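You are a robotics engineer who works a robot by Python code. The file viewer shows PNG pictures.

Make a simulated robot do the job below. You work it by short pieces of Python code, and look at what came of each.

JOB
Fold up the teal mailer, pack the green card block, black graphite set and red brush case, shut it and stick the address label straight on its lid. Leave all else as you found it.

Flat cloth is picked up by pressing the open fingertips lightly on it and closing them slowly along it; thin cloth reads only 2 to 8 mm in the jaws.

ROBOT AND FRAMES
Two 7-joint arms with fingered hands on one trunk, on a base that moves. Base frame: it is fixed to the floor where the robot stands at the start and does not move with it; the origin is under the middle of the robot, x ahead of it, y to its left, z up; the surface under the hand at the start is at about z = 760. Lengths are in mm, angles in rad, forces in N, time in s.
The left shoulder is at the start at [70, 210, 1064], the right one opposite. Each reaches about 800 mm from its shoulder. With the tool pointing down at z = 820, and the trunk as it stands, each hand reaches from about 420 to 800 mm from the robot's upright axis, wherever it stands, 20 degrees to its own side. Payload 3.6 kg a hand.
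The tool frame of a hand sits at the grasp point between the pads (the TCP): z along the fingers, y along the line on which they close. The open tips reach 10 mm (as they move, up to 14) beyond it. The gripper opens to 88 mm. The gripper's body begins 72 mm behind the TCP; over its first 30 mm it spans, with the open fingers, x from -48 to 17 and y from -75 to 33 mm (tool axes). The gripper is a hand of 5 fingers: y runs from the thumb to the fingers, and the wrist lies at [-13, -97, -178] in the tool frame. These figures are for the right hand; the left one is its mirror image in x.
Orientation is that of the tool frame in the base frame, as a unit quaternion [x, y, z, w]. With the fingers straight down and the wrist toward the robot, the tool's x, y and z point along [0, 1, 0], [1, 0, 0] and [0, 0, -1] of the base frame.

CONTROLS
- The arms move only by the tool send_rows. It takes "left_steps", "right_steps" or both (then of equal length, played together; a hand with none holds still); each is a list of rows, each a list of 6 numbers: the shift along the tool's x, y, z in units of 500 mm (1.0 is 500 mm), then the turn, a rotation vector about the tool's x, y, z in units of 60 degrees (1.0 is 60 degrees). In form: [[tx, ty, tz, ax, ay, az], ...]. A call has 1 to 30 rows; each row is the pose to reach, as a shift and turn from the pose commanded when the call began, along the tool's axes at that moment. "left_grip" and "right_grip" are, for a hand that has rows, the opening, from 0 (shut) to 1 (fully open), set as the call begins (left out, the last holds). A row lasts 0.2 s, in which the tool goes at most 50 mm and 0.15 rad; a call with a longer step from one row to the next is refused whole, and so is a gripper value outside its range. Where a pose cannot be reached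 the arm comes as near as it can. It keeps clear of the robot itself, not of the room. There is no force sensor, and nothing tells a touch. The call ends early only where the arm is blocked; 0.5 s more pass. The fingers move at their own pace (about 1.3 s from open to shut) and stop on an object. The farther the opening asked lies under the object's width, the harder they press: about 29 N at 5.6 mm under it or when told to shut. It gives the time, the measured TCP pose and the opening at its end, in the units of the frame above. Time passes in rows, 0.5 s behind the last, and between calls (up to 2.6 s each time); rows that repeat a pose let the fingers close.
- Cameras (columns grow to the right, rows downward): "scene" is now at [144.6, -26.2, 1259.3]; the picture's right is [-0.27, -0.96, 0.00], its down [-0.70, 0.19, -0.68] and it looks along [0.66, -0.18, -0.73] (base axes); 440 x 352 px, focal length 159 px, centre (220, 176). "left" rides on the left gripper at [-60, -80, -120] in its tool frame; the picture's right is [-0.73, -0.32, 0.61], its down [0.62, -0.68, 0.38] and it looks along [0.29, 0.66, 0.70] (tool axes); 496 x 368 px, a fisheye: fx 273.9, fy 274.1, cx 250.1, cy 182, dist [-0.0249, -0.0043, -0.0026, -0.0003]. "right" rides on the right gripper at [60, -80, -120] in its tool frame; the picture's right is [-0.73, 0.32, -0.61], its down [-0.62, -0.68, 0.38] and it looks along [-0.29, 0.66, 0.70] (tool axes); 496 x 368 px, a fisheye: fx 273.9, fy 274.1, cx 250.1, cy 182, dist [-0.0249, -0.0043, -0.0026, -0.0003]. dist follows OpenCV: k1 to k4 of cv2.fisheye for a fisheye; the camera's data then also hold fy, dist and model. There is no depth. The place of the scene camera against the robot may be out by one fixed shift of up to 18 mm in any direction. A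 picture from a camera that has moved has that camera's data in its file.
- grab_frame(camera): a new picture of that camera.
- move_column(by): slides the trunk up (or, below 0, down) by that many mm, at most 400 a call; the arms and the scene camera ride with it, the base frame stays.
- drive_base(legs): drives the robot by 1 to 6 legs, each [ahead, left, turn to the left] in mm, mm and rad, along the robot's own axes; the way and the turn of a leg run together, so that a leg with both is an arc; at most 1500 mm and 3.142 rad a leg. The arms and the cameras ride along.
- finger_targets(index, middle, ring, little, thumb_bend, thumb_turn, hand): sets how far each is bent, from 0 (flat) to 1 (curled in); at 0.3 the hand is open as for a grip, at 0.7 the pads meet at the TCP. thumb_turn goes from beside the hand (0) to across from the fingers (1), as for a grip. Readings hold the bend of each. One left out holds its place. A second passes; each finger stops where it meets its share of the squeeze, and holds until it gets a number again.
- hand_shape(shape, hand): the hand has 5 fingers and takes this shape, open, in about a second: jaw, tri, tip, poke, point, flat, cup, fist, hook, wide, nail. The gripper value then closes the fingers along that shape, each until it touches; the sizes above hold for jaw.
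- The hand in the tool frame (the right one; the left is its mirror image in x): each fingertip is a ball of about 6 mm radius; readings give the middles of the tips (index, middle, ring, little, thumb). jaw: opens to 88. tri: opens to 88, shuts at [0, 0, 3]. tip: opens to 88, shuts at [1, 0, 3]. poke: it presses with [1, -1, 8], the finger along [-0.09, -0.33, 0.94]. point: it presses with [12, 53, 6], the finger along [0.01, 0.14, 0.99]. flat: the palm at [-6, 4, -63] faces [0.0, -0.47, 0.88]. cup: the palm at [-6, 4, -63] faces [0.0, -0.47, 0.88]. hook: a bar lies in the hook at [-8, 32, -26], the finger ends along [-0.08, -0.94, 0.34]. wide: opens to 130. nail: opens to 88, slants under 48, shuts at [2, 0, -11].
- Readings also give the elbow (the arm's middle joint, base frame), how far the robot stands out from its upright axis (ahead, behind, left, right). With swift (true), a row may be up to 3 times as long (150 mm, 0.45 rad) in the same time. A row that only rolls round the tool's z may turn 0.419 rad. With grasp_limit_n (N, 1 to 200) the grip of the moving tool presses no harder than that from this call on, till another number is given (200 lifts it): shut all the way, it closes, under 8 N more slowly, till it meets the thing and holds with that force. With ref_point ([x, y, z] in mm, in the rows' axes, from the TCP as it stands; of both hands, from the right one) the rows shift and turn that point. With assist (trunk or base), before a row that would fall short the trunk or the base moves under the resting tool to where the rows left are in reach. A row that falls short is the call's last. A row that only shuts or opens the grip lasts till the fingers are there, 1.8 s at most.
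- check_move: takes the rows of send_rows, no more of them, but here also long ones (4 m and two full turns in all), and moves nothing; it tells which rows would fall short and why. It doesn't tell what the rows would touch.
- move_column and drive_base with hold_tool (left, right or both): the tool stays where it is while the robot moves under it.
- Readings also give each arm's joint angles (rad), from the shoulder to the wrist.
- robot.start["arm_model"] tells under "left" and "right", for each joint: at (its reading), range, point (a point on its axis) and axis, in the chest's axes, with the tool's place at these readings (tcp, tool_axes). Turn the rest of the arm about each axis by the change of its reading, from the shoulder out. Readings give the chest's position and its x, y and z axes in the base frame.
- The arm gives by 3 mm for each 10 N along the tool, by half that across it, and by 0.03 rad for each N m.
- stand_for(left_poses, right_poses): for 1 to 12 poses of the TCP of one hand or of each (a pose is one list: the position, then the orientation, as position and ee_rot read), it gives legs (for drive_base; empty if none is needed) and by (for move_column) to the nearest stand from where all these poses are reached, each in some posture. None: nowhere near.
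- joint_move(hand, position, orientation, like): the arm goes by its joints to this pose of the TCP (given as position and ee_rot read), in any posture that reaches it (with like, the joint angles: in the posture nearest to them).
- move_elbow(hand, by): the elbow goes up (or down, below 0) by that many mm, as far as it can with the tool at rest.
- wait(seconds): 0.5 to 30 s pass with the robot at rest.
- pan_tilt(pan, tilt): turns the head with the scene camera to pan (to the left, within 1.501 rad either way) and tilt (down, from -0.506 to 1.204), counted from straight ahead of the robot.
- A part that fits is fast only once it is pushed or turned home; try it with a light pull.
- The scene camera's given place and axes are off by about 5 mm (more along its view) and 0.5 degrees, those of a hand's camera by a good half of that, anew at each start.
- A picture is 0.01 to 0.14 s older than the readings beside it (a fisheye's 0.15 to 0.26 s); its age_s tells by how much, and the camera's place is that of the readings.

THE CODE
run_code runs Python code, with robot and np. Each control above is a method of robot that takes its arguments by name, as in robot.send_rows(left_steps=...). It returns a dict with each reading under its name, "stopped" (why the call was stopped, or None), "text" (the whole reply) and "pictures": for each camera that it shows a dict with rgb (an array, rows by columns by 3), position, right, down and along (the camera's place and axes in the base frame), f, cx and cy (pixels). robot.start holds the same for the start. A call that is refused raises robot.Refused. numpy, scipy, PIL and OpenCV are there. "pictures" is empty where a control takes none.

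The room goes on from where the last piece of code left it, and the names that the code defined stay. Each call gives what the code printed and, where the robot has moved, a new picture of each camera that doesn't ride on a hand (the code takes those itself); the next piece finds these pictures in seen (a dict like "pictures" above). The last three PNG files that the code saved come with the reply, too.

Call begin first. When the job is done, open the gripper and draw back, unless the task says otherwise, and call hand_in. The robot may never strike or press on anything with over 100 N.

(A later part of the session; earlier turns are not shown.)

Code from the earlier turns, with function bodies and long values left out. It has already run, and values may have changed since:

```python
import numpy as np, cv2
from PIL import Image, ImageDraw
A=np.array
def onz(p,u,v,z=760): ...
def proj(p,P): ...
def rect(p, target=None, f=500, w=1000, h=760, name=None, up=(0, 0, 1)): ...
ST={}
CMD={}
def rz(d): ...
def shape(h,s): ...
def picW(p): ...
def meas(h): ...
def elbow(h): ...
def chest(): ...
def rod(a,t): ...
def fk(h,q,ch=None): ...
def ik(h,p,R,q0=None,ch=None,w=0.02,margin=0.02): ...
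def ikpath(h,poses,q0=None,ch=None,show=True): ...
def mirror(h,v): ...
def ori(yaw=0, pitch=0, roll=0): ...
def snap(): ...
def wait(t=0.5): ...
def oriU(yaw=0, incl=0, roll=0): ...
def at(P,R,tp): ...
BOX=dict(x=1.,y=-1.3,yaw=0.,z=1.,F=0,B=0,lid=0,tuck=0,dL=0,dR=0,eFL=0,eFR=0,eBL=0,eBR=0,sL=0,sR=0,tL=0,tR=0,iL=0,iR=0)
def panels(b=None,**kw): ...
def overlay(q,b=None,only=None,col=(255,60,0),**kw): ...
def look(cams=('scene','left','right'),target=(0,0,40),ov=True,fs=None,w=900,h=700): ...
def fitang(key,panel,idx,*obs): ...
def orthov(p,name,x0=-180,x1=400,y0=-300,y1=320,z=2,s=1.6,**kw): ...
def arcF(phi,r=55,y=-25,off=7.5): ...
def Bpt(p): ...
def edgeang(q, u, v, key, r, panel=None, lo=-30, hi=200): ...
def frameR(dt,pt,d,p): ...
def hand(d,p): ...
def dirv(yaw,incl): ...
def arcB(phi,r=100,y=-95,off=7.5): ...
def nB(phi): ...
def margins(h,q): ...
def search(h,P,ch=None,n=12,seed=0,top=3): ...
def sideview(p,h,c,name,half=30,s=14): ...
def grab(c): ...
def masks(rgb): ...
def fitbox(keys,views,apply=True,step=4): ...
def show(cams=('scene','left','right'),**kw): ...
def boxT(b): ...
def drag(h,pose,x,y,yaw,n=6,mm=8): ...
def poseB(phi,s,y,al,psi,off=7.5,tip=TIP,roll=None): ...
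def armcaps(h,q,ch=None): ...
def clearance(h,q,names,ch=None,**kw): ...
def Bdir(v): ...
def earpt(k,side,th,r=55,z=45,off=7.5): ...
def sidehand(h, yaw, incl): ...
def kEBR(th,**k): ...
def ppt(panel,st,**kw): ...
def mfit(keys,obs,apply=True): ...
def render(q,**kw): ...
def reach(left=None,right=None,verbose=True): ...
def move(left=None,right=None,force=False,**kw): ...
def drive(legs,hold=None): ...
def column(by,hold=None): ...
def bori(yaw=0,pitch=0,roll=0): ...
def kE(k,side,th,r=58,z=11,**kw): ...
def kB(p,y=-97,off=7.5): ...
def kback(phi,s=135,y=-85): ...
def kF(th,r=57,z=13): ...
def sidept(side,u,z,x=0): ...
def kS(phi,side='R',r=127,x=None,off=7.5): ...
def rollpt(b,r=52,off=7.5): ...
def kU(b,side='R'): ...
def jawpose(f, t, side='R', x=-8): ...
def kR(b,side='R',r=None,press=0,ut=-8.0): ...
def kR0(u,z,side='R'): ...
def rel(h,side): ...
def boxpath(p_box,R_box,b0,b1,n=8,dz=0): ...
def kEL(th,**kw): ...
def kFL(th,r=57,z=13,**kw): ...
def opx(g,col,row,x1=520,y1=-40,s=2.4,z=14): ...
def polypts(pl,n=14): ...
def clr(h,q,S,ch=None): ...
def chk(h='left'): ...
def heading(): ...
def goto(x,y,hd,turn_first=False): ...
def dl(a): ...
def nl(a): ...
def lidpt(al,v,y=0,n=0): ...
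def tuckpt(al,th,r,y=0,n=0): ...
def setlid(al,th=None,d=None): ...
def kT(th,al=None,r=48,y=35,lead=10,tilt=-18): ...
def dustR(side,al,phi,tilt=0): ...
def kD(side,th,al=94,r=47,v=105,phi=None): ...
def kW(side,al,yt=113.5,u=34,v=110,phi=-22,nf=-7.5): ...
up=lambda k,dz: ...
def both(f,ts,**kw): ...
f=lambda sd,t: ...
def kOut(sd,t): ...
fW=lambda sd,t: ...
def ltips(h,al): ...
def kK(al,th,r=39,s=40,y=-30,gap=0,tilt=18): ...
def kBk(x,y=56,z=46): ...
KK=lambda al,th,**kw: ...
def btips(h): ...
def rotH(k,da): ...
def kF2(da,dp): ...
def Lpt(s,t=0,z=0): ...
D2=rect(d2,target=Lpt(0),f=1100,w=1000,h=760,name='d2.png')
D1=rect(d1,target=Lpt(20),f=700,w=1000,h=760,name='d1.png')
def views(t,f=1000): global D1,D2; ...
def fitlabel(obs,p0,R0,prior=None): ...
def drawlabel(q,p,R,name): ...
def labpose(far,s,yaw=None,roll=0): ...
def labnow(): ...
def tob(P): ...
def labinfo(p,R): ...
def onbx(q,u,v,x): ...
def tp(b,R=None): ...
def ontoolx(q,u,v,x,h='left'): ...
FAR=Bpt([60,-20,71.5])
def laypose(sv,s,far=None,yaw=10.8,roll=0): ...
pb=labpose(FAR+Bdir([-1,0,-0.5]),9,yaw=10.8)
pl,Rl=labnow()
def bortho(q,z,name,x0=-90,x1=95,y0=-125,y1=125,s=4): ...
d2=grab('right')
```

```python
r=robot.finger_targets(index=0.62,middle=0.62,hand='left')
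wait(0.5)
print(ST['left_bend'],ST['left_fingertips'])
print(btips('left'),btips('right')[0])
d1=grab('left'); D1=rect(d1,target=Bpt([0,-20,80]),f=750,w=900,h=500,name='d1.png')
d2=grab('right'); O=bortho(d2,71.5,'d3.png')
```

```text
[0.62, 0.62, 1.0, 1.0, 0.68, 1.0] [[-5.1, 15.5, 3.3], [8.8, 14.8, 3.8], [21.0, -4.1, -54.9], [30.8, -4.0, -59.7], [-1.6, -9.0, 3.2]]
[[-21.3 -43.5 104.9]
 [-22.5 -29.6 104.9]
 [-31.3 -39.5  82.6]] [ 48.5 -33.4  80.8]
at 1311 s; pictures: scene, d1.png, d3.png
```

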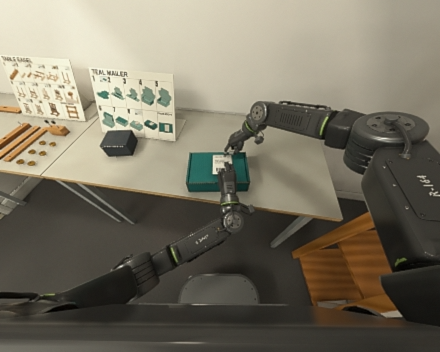

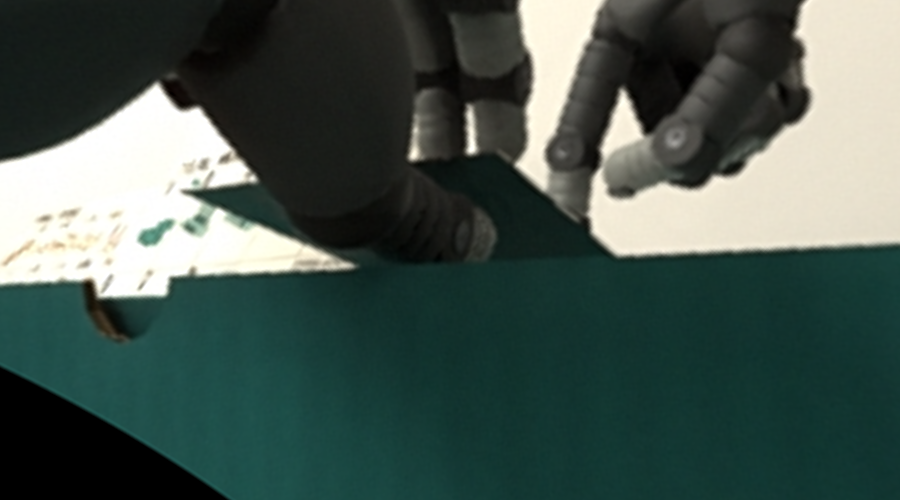

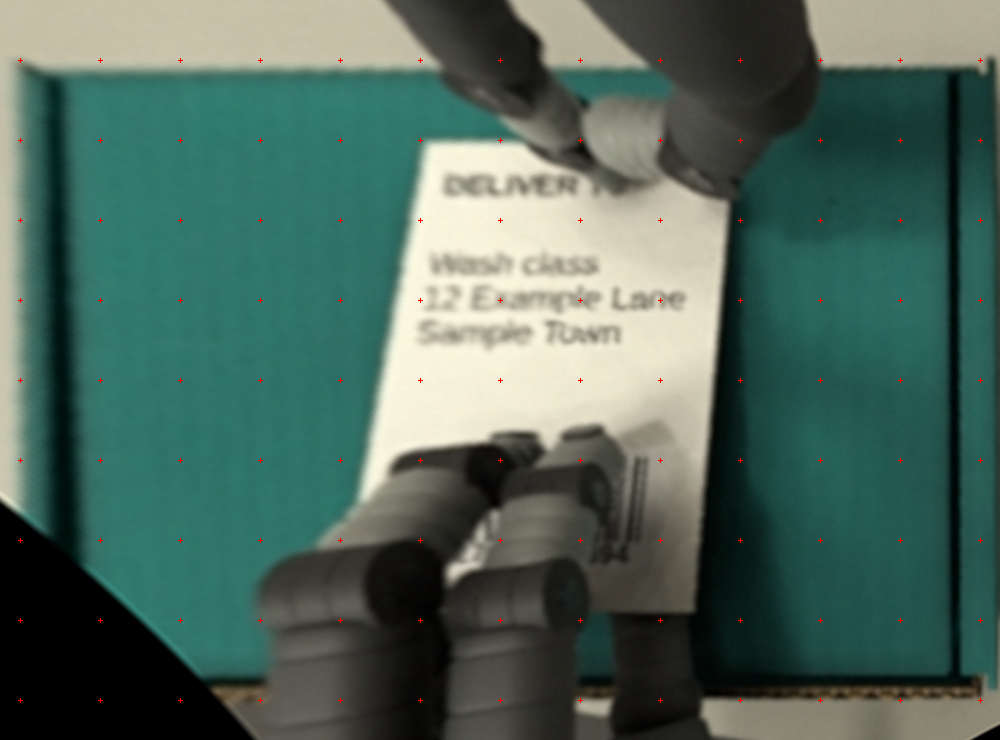

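```python
pc,Rc=CMD['left']
move(left=[(pc,Rc),(pc+Bdir([-8,0,0]),Rc)],right=[tp([49,-33,79.7]),tp([49,-33,79.5])],mm=8)
print(btips('left'),btips('right')[0],ST['right_fingertips'][0])
d1=grab('left'); D1=rect(d1,target=Bpt([0,-20,80]),f=750,w=900,h=500,name='d1.png')
d2=grab('right'); O=bortho(d2,71.5,'d3.png')
```

```text
left p [-17.63  -5.11  94.7 ] err [ 1.2  -0.81  1.26] rot err 0.003 w 9.6 q [0.271, 0.072, -1.087, 1.515, -1.566, -1.19, 1.597]
right p [ 75.81 -33.65  91.7 ] err [1.48 2.   0.19] rot err 0.004 w 0.2 q [1.517, 0.387, -1.864, 1.087, 2.025, -0.911, -0.81]
[[-28.1 -44.9 104.4]
 [-29.3 -31.1 104.4]
 [-38.1 -41.   82.1]] [ 50.4 -32.3  79.6] [12.2, 52.0, 0.1]
at 1312 s; pictures: scene, d1.png, d3.png
```

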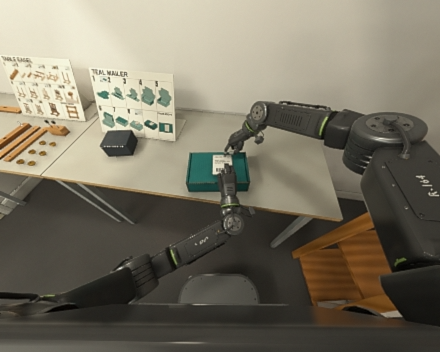

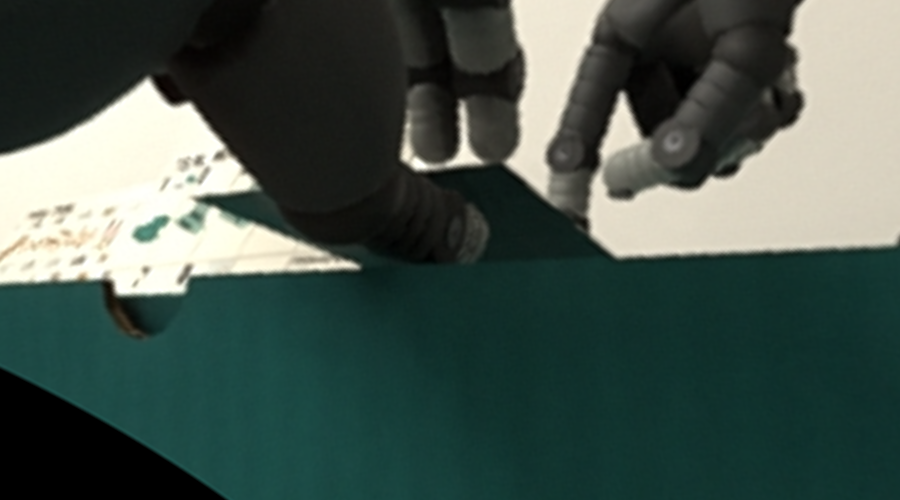

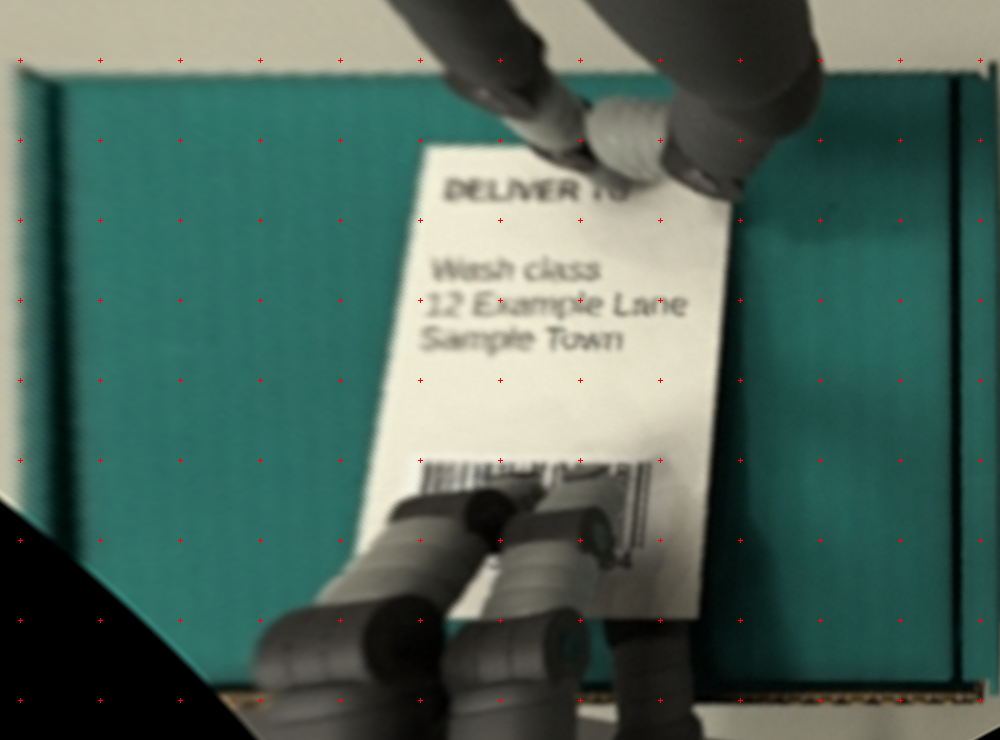

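```python
pc,Rc=CMD['left']
move(left=[(pc+Bdir([-10,0,0]),Rc)],mm=5)
print(btips('left'),btips('right')[0],ST['right_fingertips'][0])
d1=grab('left'); D1=rect(d1,target=Bpt([0,-20,80]),f=750,w=900,h=500,name='d1.png')
d2=grab('right'); O=bortho(d2,71.5,'d3.png')
```

```text
left p [-29.04  -7.41  95.2 ] err [-0.37 -1.31  1.76] rot err 0.002 w 9.6 q [0.248, 0.079, -1.098, 1.543, -1.578, -1.203, 1.585]
[[-39.7 -45.1 104.9]
 [-41.  -31.3 104.9]
 [-49.7 -41.2  82.6]] [ 52.3 -31.5  79.4] [10.7, 53.4, -0.2]
at 1313 s; pictures: scene, d1.png, d3.png
```

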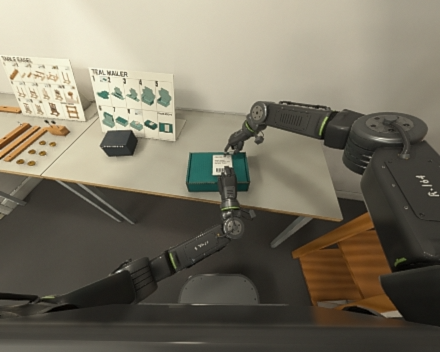

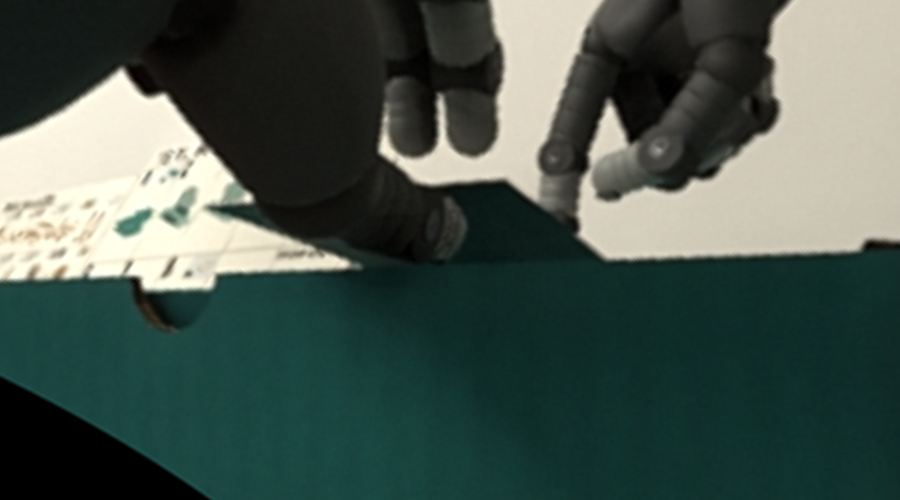

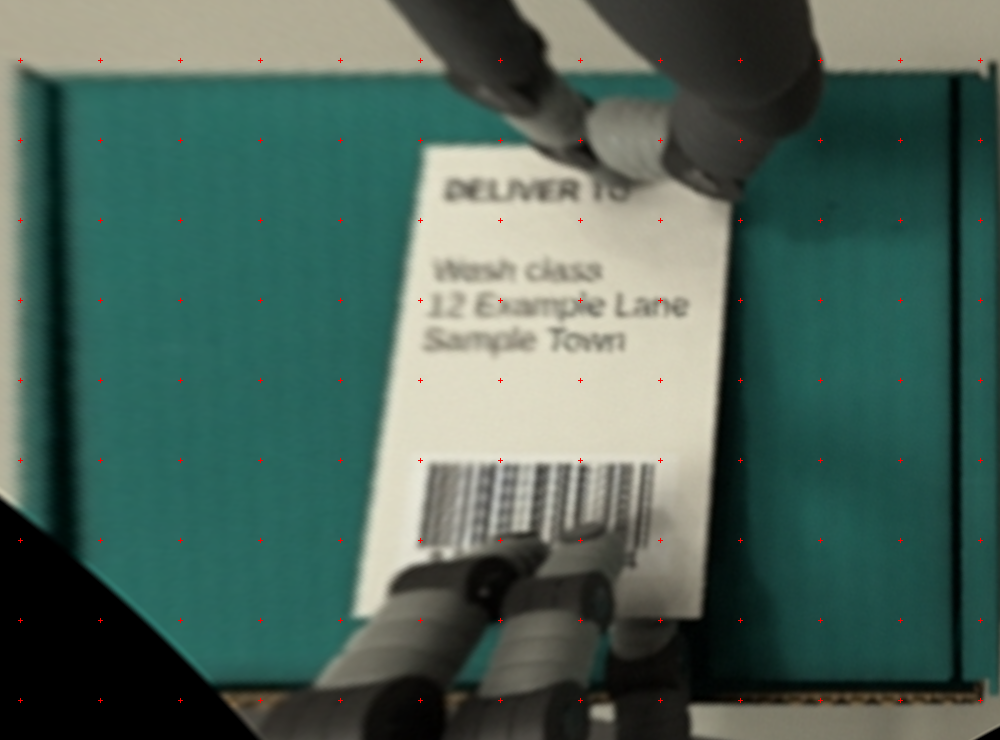

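```python
pc,Rc=CMD['left']
move(left=[(pc+Bdir([-16,0,0]),Rc),(pc+Bdir([-40,0,8]),Rc)],mm=6)
wait(0.5)
print(btips('left'),btips('right')[0],ST['right_fingertips'][0])
d1=grab('left'); D1=rect(d1,target=Bpt([0,-20,75]),f=900,w=900,h=500,name='d1.png')
d2=grab('right'); O=bortho(d2,71,'d3.png')
```

```text
left p [-67.24 -13.2  101.7 ] err [0.77 0.12 0.26] rot err 0.003 w 9.6 q [0.155, 0.103, -1.119, 1.665, -1.628, -1.227, 1.522]
[[-78.2 -43.9 111.4]
 [-79.5 -30.  111.4]
 [-88.2 -39.9  89.1]] [ 51.2 -32.2  78.9] [11.5, 52.4, 0.4]
at 1316 s; pictures: scene, d1.png, d3.png
```

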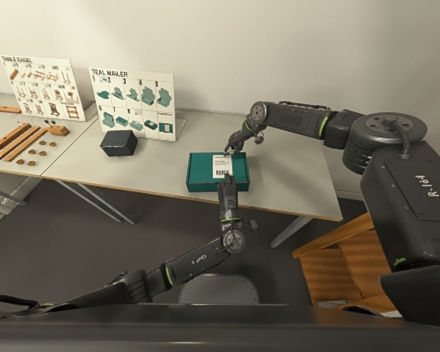

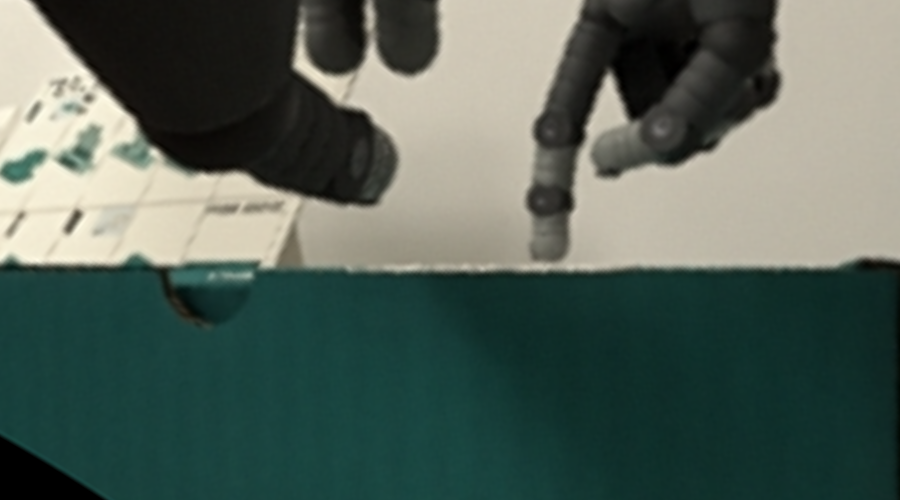

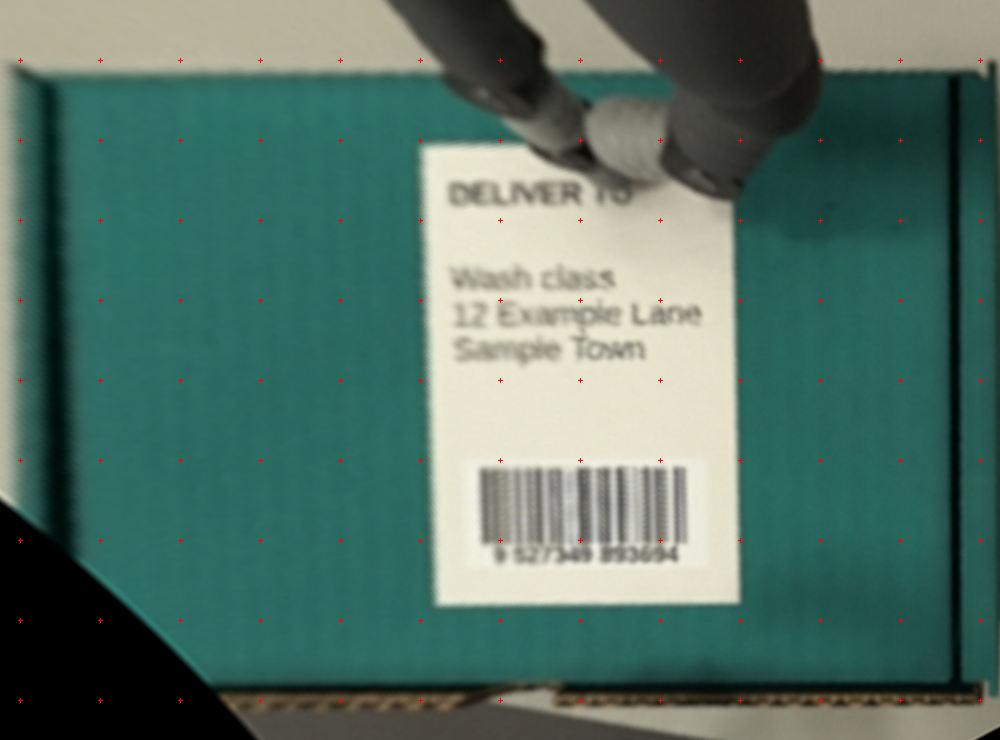

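```python
pc,Rc=CMD['left']
move(left=(pc+Bdir([-40,0,3]),Rc),mm=15,quiet=True)
for z in [77.5,76,74.5,73]:
    move(right=tp([49,-33,z]),mm=2,quiet=True)
    print(z,btips('right')[0],ST['right_fingertips'][0],(meas('right')[0]-CMD['right'][0]).round(1))
d1=grab('left'); D1=rect(d1,target=Bpt([0,-20,75]),f=1300,w=900,h=500,name='d1.png')
d2=grab('right'); O=bortho(d2,71,'d3.png')
```

```text
77.5 [ 48.  -33.8  77.3] [12.0, 51.7, 1.2] [-0.7  0.6  0.9]
76 [ 47.8 -33.5  77.2] [12.0, 51.7, 1.2] [-1.   0.8  2.3]
74.5 [ 47.5 -32.8  78.2] [12.3, 52.4, -0.2] [-1.   0.5  3.4]
73 [ 51.  -33.1  77.7] [10.7, 53.2, 0.4] [0.7 0.3 4.9]
at 1319 s; pictures: scene, d1.png, d3.png
```

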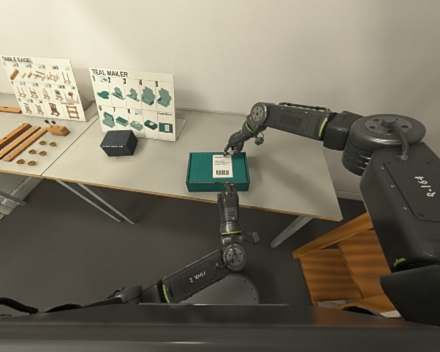

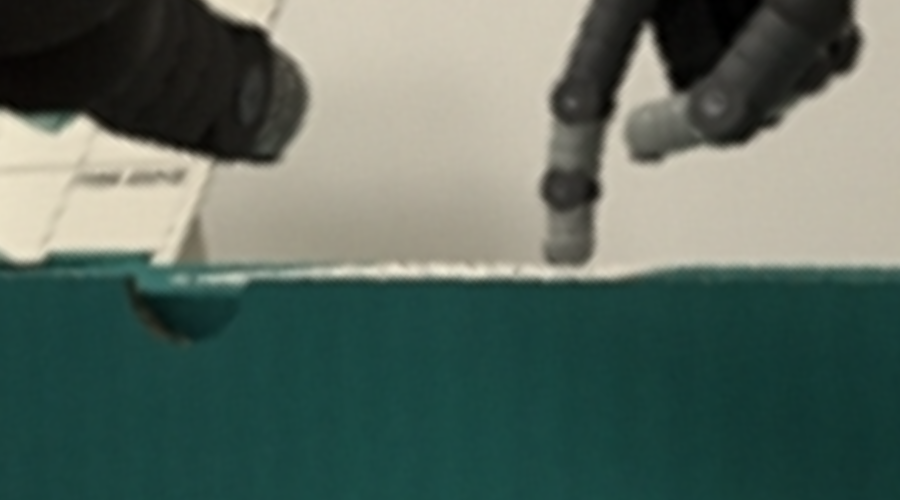

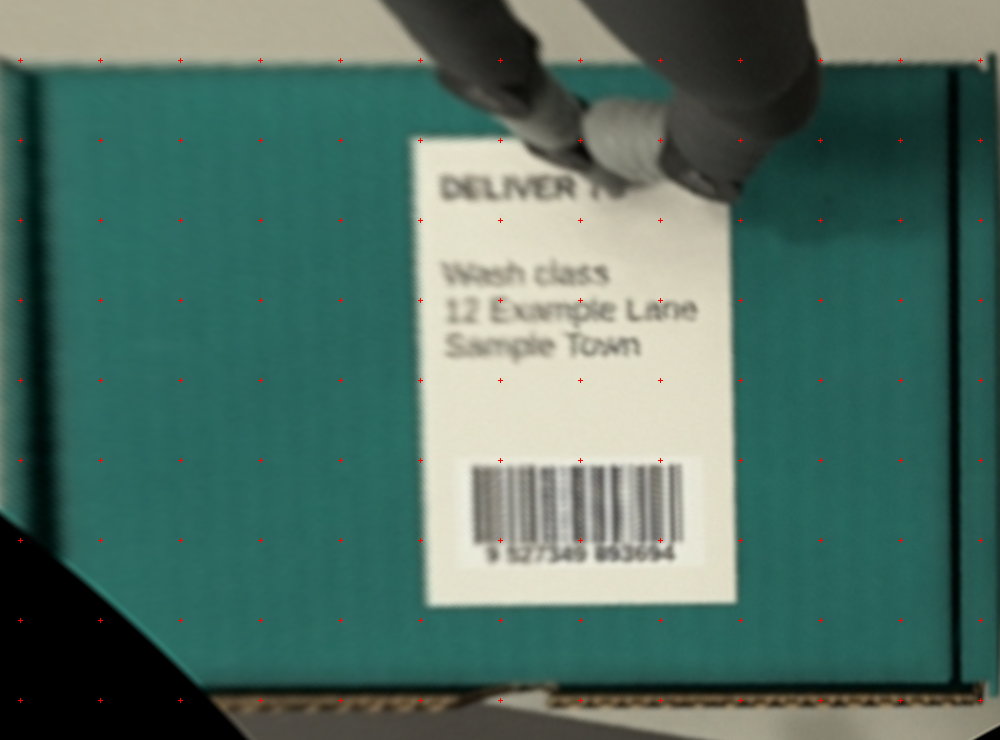

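```python
move(right=[tp([49,-33,88]),tp([2,-20,88]),tp([2,-20,79])],mm=12,quiet=True)
for z in [76,74,72]:
    move(right=tp([2,-20,z]),mm=2,quiet=True)
    print(z,btips('right')[0],ST['right_fingertips'][0],(meas('right')[0]-CMD['right'][0]).round(1))
wait(0.5)
d1=grab('left'); D1=rect(d1,target=Bpt([0,-20,75]),f=1300,w=900,h=500,name='d1.png')
d2=grab('right'); O=bortho(d2,70,'d3.png')
```

```text
76 [  2.6 -20.8  75.6] [10.7, 53.2, 0.4] [-0.6 -0.7  0.2]
74 [  2.9 -20.6  76.9] [12.0, 53.3, 0.1] [ 0.8 -0.7  3. ]
72 [  2.9 -20.5  76.8] [12.0, 53.3, 0.1] [ 1.1 -0.6  4.7]
at 1323 s; pictures: scene, d1.png, d3.png
```

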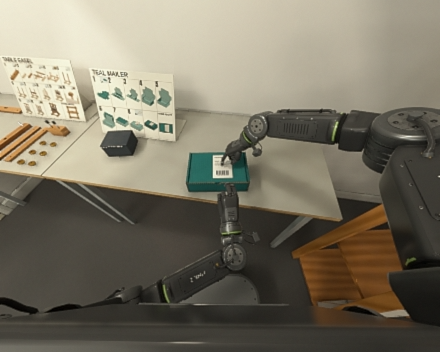

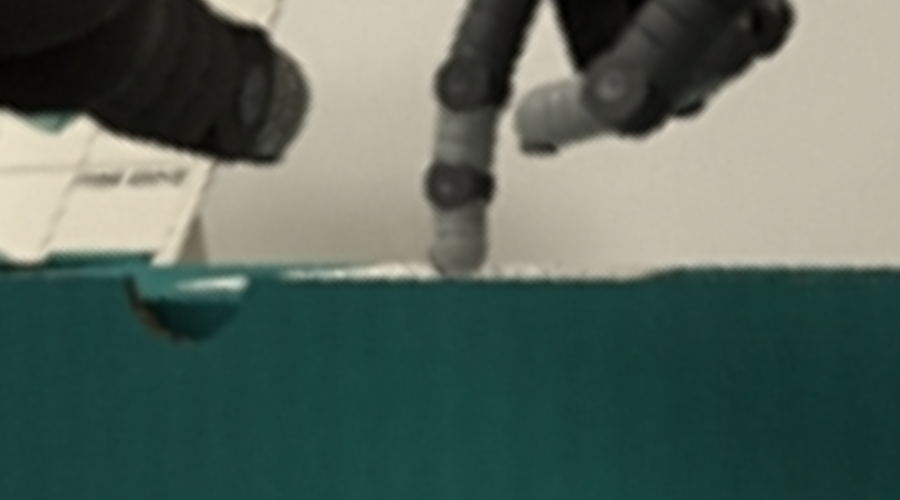

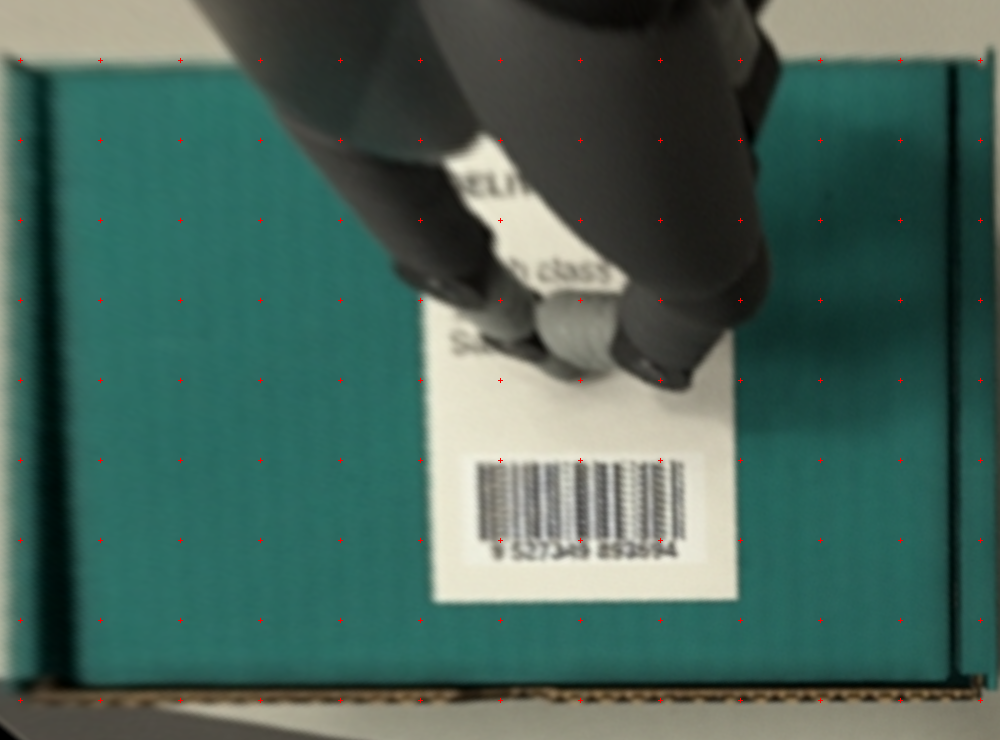

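```python
last=[2,-20]
for x,y in [(-43,-20),(-44,-47),(2,-47),(47,-47),(47,-18),(47,8),(2,8),(-44,7),(-21,-20),(24,-20)]:
    zc=76.2+x*0.025
    move(right=[tp(last+[87]),tp([x,y,87]),tp([x,y,zc+2])],mm=14,quiet=True)
    move(right=[tp([x,y,zc-4])],mm=3,quiet=True)
    wait(0.5)
    print((x,y),btips('right')[0],(meas('right')[0]-CMD['right'][0]).round(1))
    last=[x,y]
move(right=[tp(last+[90]),tp([50,-30,140])],mm=14,quiet=True)
wait(0.5)
d1=grab('left'); D1=rect(d1,target=Bpt([0,-20,75]),f=1300,w=900,h=500,name='d1.png')
d2=grab('right'); O=bortho(d2,70.5,'d3.png')
```

```text
(-43, -20) [-44.7 -18.8  73.5] [-1.7  0.5  1.9]
(-44, -47) [-43.9 -46.1  74.6] [-0.   1.2  2.1]
(2, -47) [  2.1 -46.5  77. ] [-0.4  0.8  3.4]
(47, -47) [ 48.9 -46.8  75.9] [1.4 1.  2.8]
(47, -18) [ 44.9 -18.2  77.2] [-1.6 -0.8  3.1]
(47, 8) [47.5  8.5 78.2] [0.9 0.4 4.4]
(2, 8) [ 2.7  7.4 76.4] [0.2 0.2 3.4]
(-44, 7) [-44.9   6.4  75.2] [-0.7  0.7  3.4]
(-21, -20) [-19.8 -20.4  76.4] [0.7 0.1 4.4]
(24, -20) [ 23.8 -21.   77.8] [-0.3 -1.   4.9]
at 1356 s; pictures: scene, d1.png, d3.png
```

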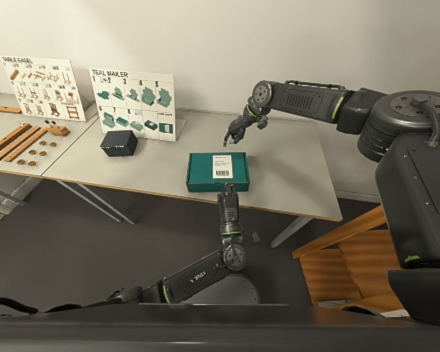

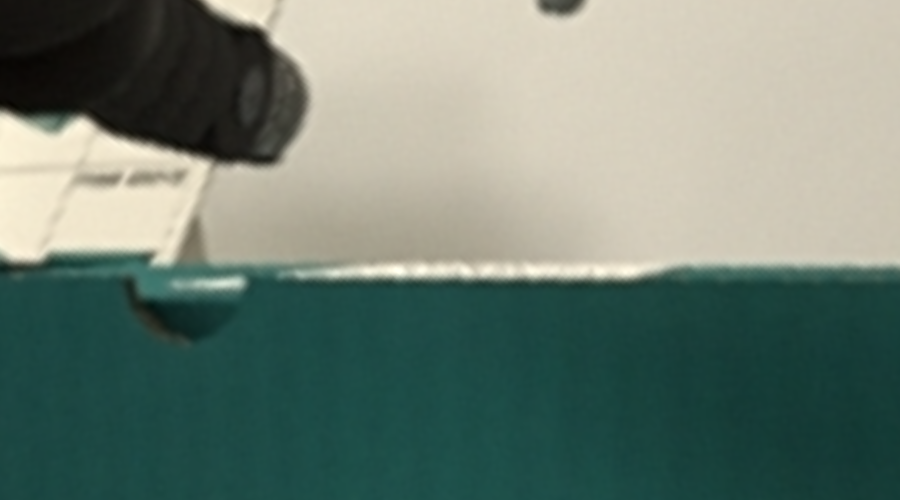

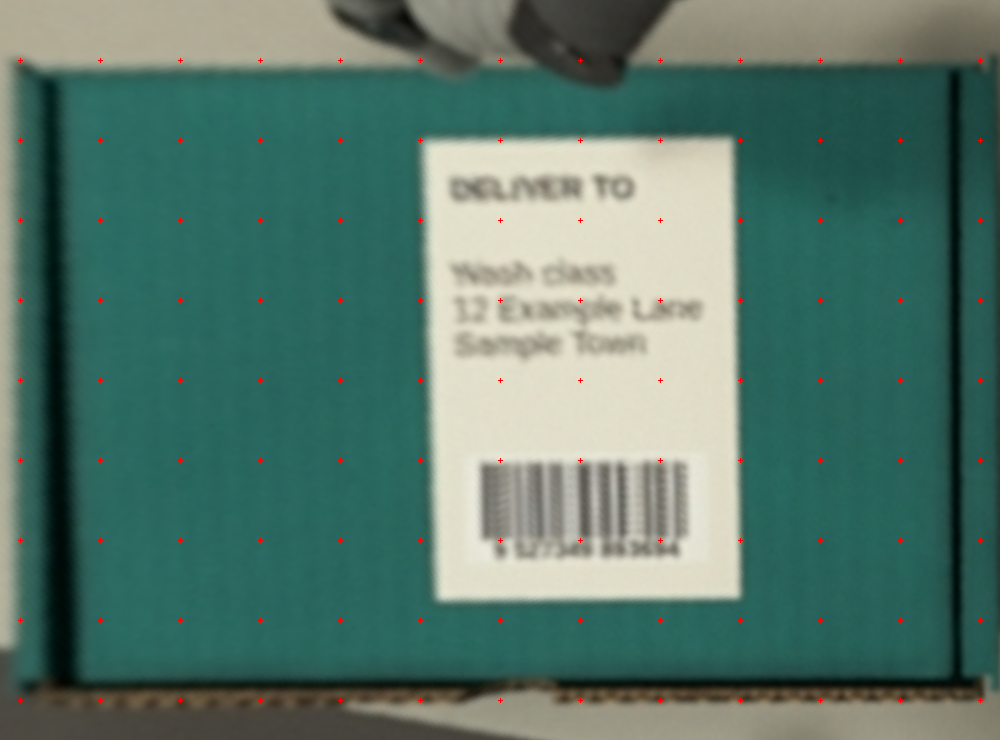

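```python
O0=O.copy()
move(right=[tp([2,-20,95]),tp([2,-20,79])],mm=14,quiet=True)
move(right=[tp([2,-20,75])],mm=2,quiet=True); print(btips('right')[0],(meas('right')[0]-CMD['right'][0]).round(1))
move(right=[tp([10,-20,75.2])],mm=2,quiet=True); print(btips('right')[0],(meas('right')[0]-CMD['right'][0]).round(1),ST['right_fingertips'][0])
move(right=[tp([10,-20,90]),tp([50,-30,140])],mm=14,quiet=True)
wait(0.5)
d2=grab('right'); O=bortho(d2,70.5,'d3.png')
def edges(o):
    g=o.astype(float); R=g[...,0]
    def cross(v,lo,hi):
        seg=v[lo:hi]; d=np.abs(np.gradient(cv2.GaussianBlur(seg.reshape(-1,1),(0,0),2).ravel())); w=np.clip(d-d.max()*0.5,0,None); return lo+(w*np.arange(len(seg))).sum()/w.sum()
    out={}
    for nm,c in (('L',460),('R',710)):
        v=R[:,c-8:c+8].mean(1); out['far'+nm]=95-cross(v,105,165)/4; out['near'+nm]=95-cross(v,575,640)/4
    for nm,c in (('L',200),('R',860)):
        v=R[:,c-8:c+8].mean(1); out['back'+nm]=95-cross(v,30,100)/4
    for nm,r in (('F',230),('N',580)):
        v=R[r-6:r+6].mean(0); out['left'+nm]=125-cross(v,390,446)/4; out['right'+nm]=125-cross(v,715,780)/4
    return {k:round(v,1) for k,v in out.items()}
print(edges(O0)); print(edges(O))
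```

```text
[  0.2 -21.2  77.3] [-1.7 -0.6  2.2]
[  8.6 -21.4  76.8] [-2.1 -1.3  1.7] [10.9, 52.8, 0.2]
{'farL': np.float64(60.2), 'nearL': np.float64(-55.1), 'farR': np.float64(60.7), 'nearR': np.float64(-54.6), 'backL': np.float64(78.1), 'backR': np.float64(79.1), 'leftF': np.float64(18.8), 'rightF': np.float64(-58.6), 'leftN': np.float64(16.3), 'rightN': np.float64(-60.0)}
{'farL': np.float64(60.9), 'nearL': np.float64(-55.0), 'farR': np.float64(61.4), 'nearR': np.float64(-54.4), 'backL': np.float64(78.7), 'backR': np.float64(79.8), 'leftF': np.float64(19.1), 'rightF': np.float64(-58.8), 'leftN': np.float64(16.5), 'rightN': np.float64(-60.3)}
at 1363 s; pictures: scene, d3.png
```

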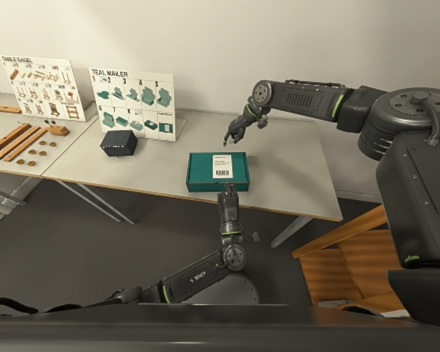

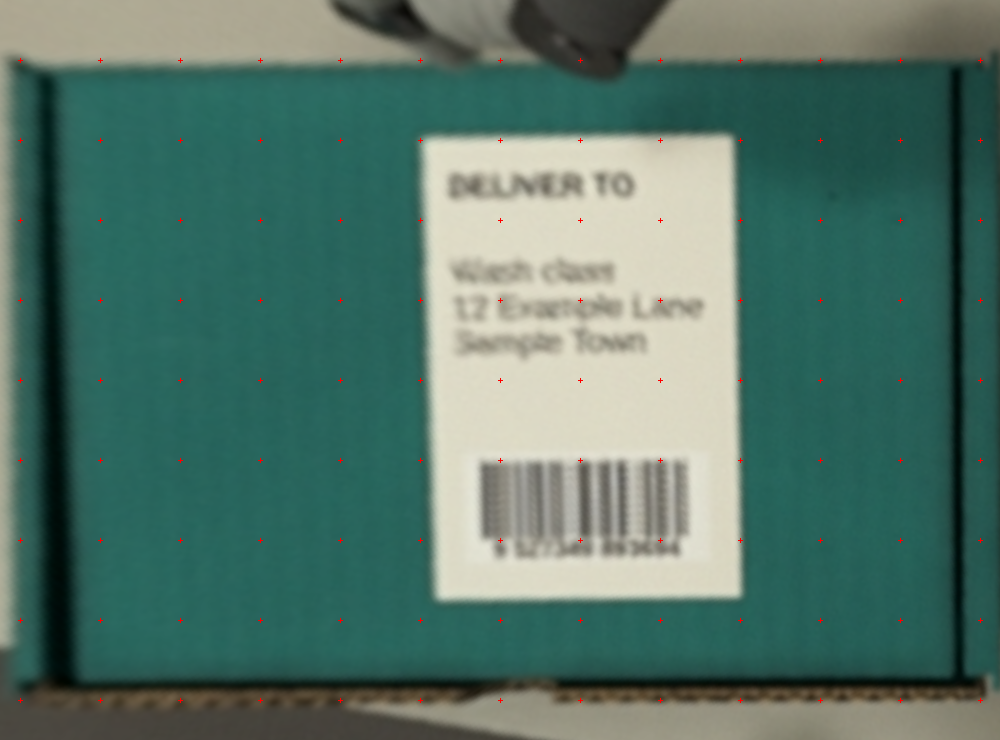

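```python
def stroke(y,pre=2.2):
    zc=lambda x:76.6+x*0.025
    move(right=[tp([-47,y,92]),tp([-47,y,zc(-47)+2])],mm=20,quiet=True)
    move(right=[tp([-47,y,zc(-47)-pre-0.5]),tp([-46,y,zc(-46)-pre-0.5])],mm=3,quiet=True)
    move(right=[tp([54,y,zc(54)-pre])],mm=7,quiet=True)
    print(y,btips('right')[0],(meas('right')[0]-CMD['right'][0]).round(1))
    move(right=[tp([54,y,92])],mm=14,quiet=True)
stroke(-21)
move(right=[tp([50,-30,140])],mm=18,quiet=True); wait(0.5)
O=bortho(grab('right'),70.5,'d3.png'); print({k:float(v) for k,v in edges(O).items()})
```

```text
-21 [ 51.8 -19.3  76.8] [-2.6  0.4  0.7]
{'farL': 58.2, 'nearL': -57.3, 'farR': 58.7, 'nearR': -56.7, 'backL': 76.1, 'backR': 77.1, 'leftF': 18.7, 'rightF': -59.0, 'leftN': 16.1, 'rightN': -60.5}
at 1372 s; pictures: scene, d3.png
```

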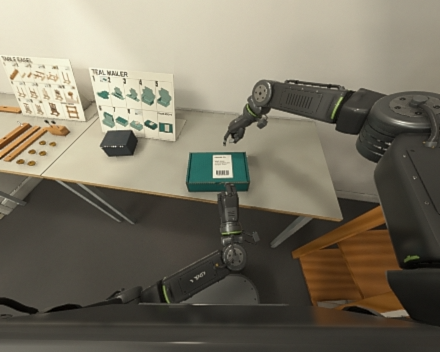

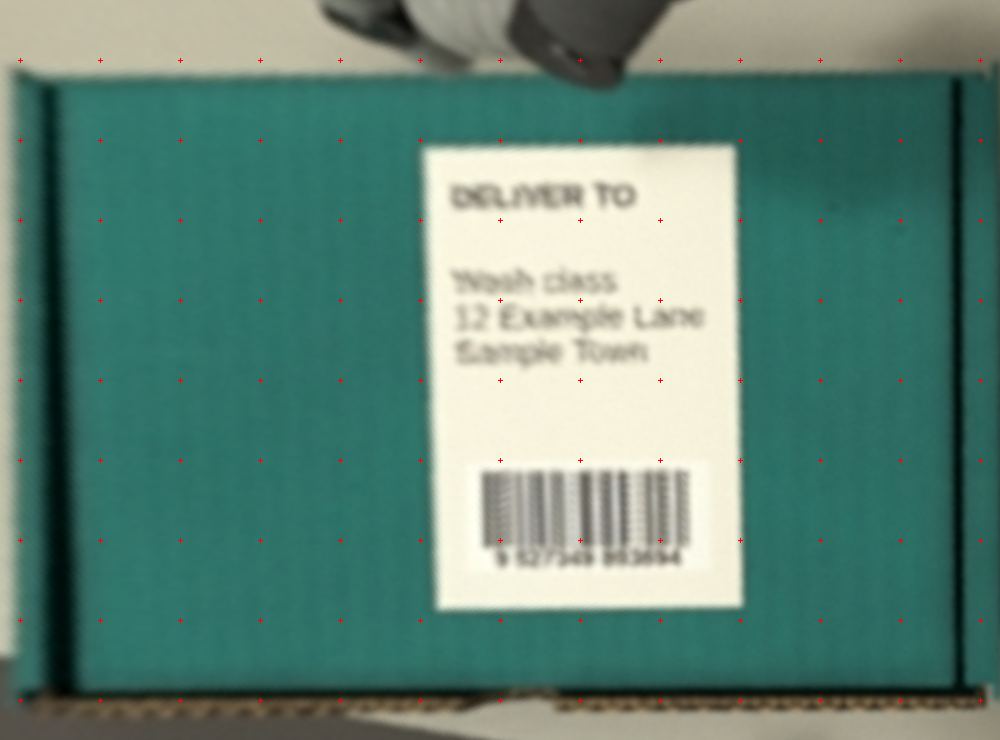

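```python
for y in (-51,-36,-6,9): stroke(y,2.6)
move(right=[tp([50,-30,140])],mm=18,quiet=True); wait(0.5)
O=bortho(grab('right'),70.5,'d3.png'); print({k:float(v) for k,v in edges(O).items()})
d1=grab('left'); D1=rect(d1,target=Bpt([0,-20,75]),f=1000,w=900,h=500,name='d1.png')
```

```text
-51 [ 51.4 -52.1  77.3] [-2.  -0.4  1.8]
-36 [ 51.6 -35.9  77.2] [-1.4  1.7  1.2]
-6 [55.1 -6.5 77.4] [-0.2  0.9  2.3]
9 [52.   9.4 78.7] [-1.5  0.8  2.6]
{'farL': 60.8, 'nearL': -55.4, 'farR': 61.1, 'nearR': -54.8, 'backL': 78.8, 'backR': 79.6, 'leftF': 19.8, 'rightF': -58.3, 'leftN': 17.2, 'rightN': -59.8}
at 1404 s; pictures: scene, d3.png, d1.png
```

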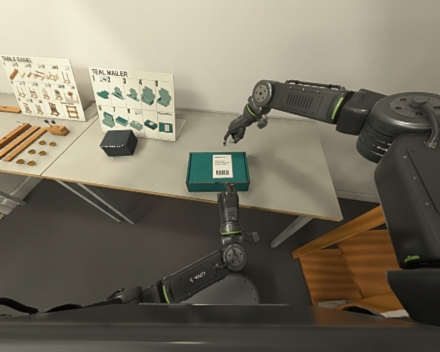

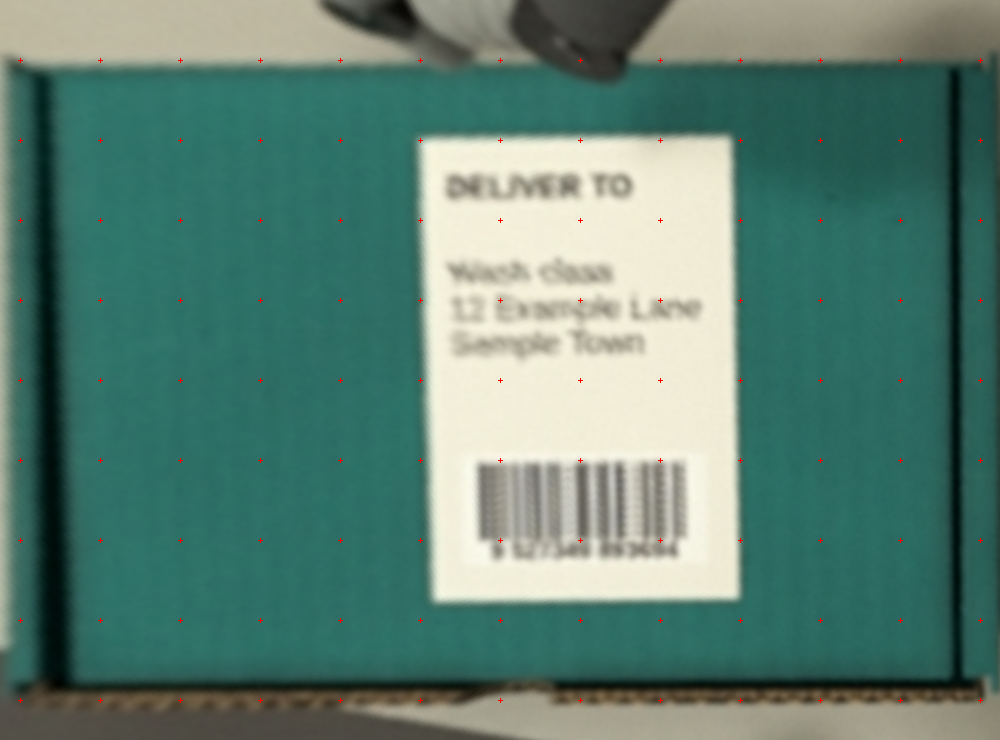

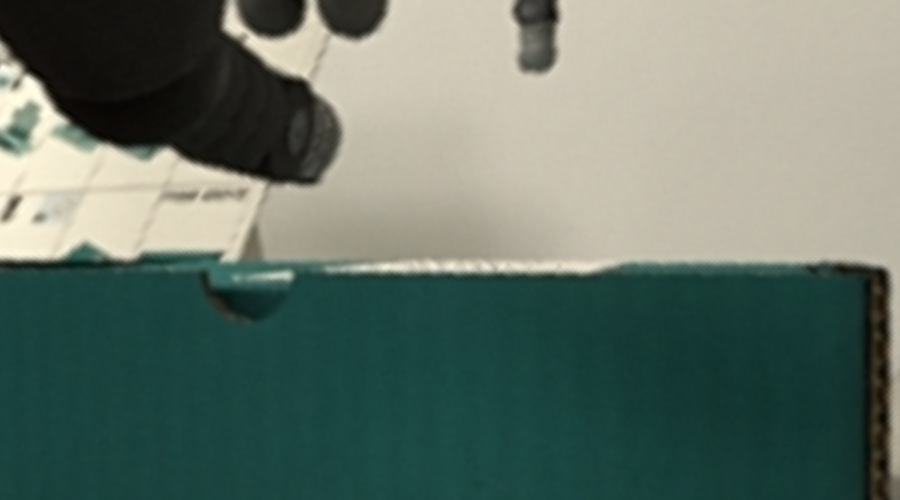

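```python
pc,Rc=CMD['left']; pr,Rr=CMD['right']
move(left=[(pc+[0,20,70],Rc),(A([-110,220,250.]),Rc)],right=[(pr+[0,-20,60],Rr),(A([40,-170,270.]),Rr)],mm=25)
shape('left','jaw'); shape('right','jaw')
wait(10)
print(elbow('right'),ST.get('left_bend'),ST.get('right_bend'))
s=grab('scene'); _=rect(s,target=(30,150,40),f=700,w=1100,h=650,name='a.png')
r=grab('right'); _=rect(r,target=Bpt([0,0,60]),f=900,w=900,h=700,name='b.png')
s0=robot.start['pictures']['scene']; Image.fromarray(np.hstack([s0['rgb'],s['rgb']])).resize((1760,704),Image.BICUBIC).save('c.png')
```

```text
left p [-110.42  221.4   250.8 ] err [-0.42  1.4   0.8 ] rot err 0.007 w 9.6 q [-0.07, 0.77, -0.538, 2.482, -1.049, -1.016, 1.288]
right p [  38.97 -169.46  269.7 ] err [-1.03  0.54 -0.3 ] rot err 0.003 w 80.6 q [1.888, 0.838, -1.827, 1.489, 2.101, -1.216, -0.764]
left jaw [0.32, 0.31, 0.35, 0.45, 0.35, 0.98] [[-5.1, 47.0, 3.2], [8.7, 49.4, 4.5], [22.6, 44.2, 1.6], [35.1, 37.6, -12.4], [0.5, -48.8, 1.7]]
right jaw [0.3, 0.33, 0.38, 0.42, 0.34, 0.97] [[4.9, 50.3, 2.1], [-9.7, 46.2, 4.3], [-23.2, 41.5, 2.0], [-35.9, 39.4, -12.1], [0.5, -47.3, 2.9]]
[-181.08 -421.41  458.1 ] [0.3, 0.3, 0.3, 0.31, 0.35, 0.97] [0.3, 0.3, 0.3, 0.33, 0.33, 0.97]
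at 1419 s; pictures: scene, a.png, b.png, c.png
```

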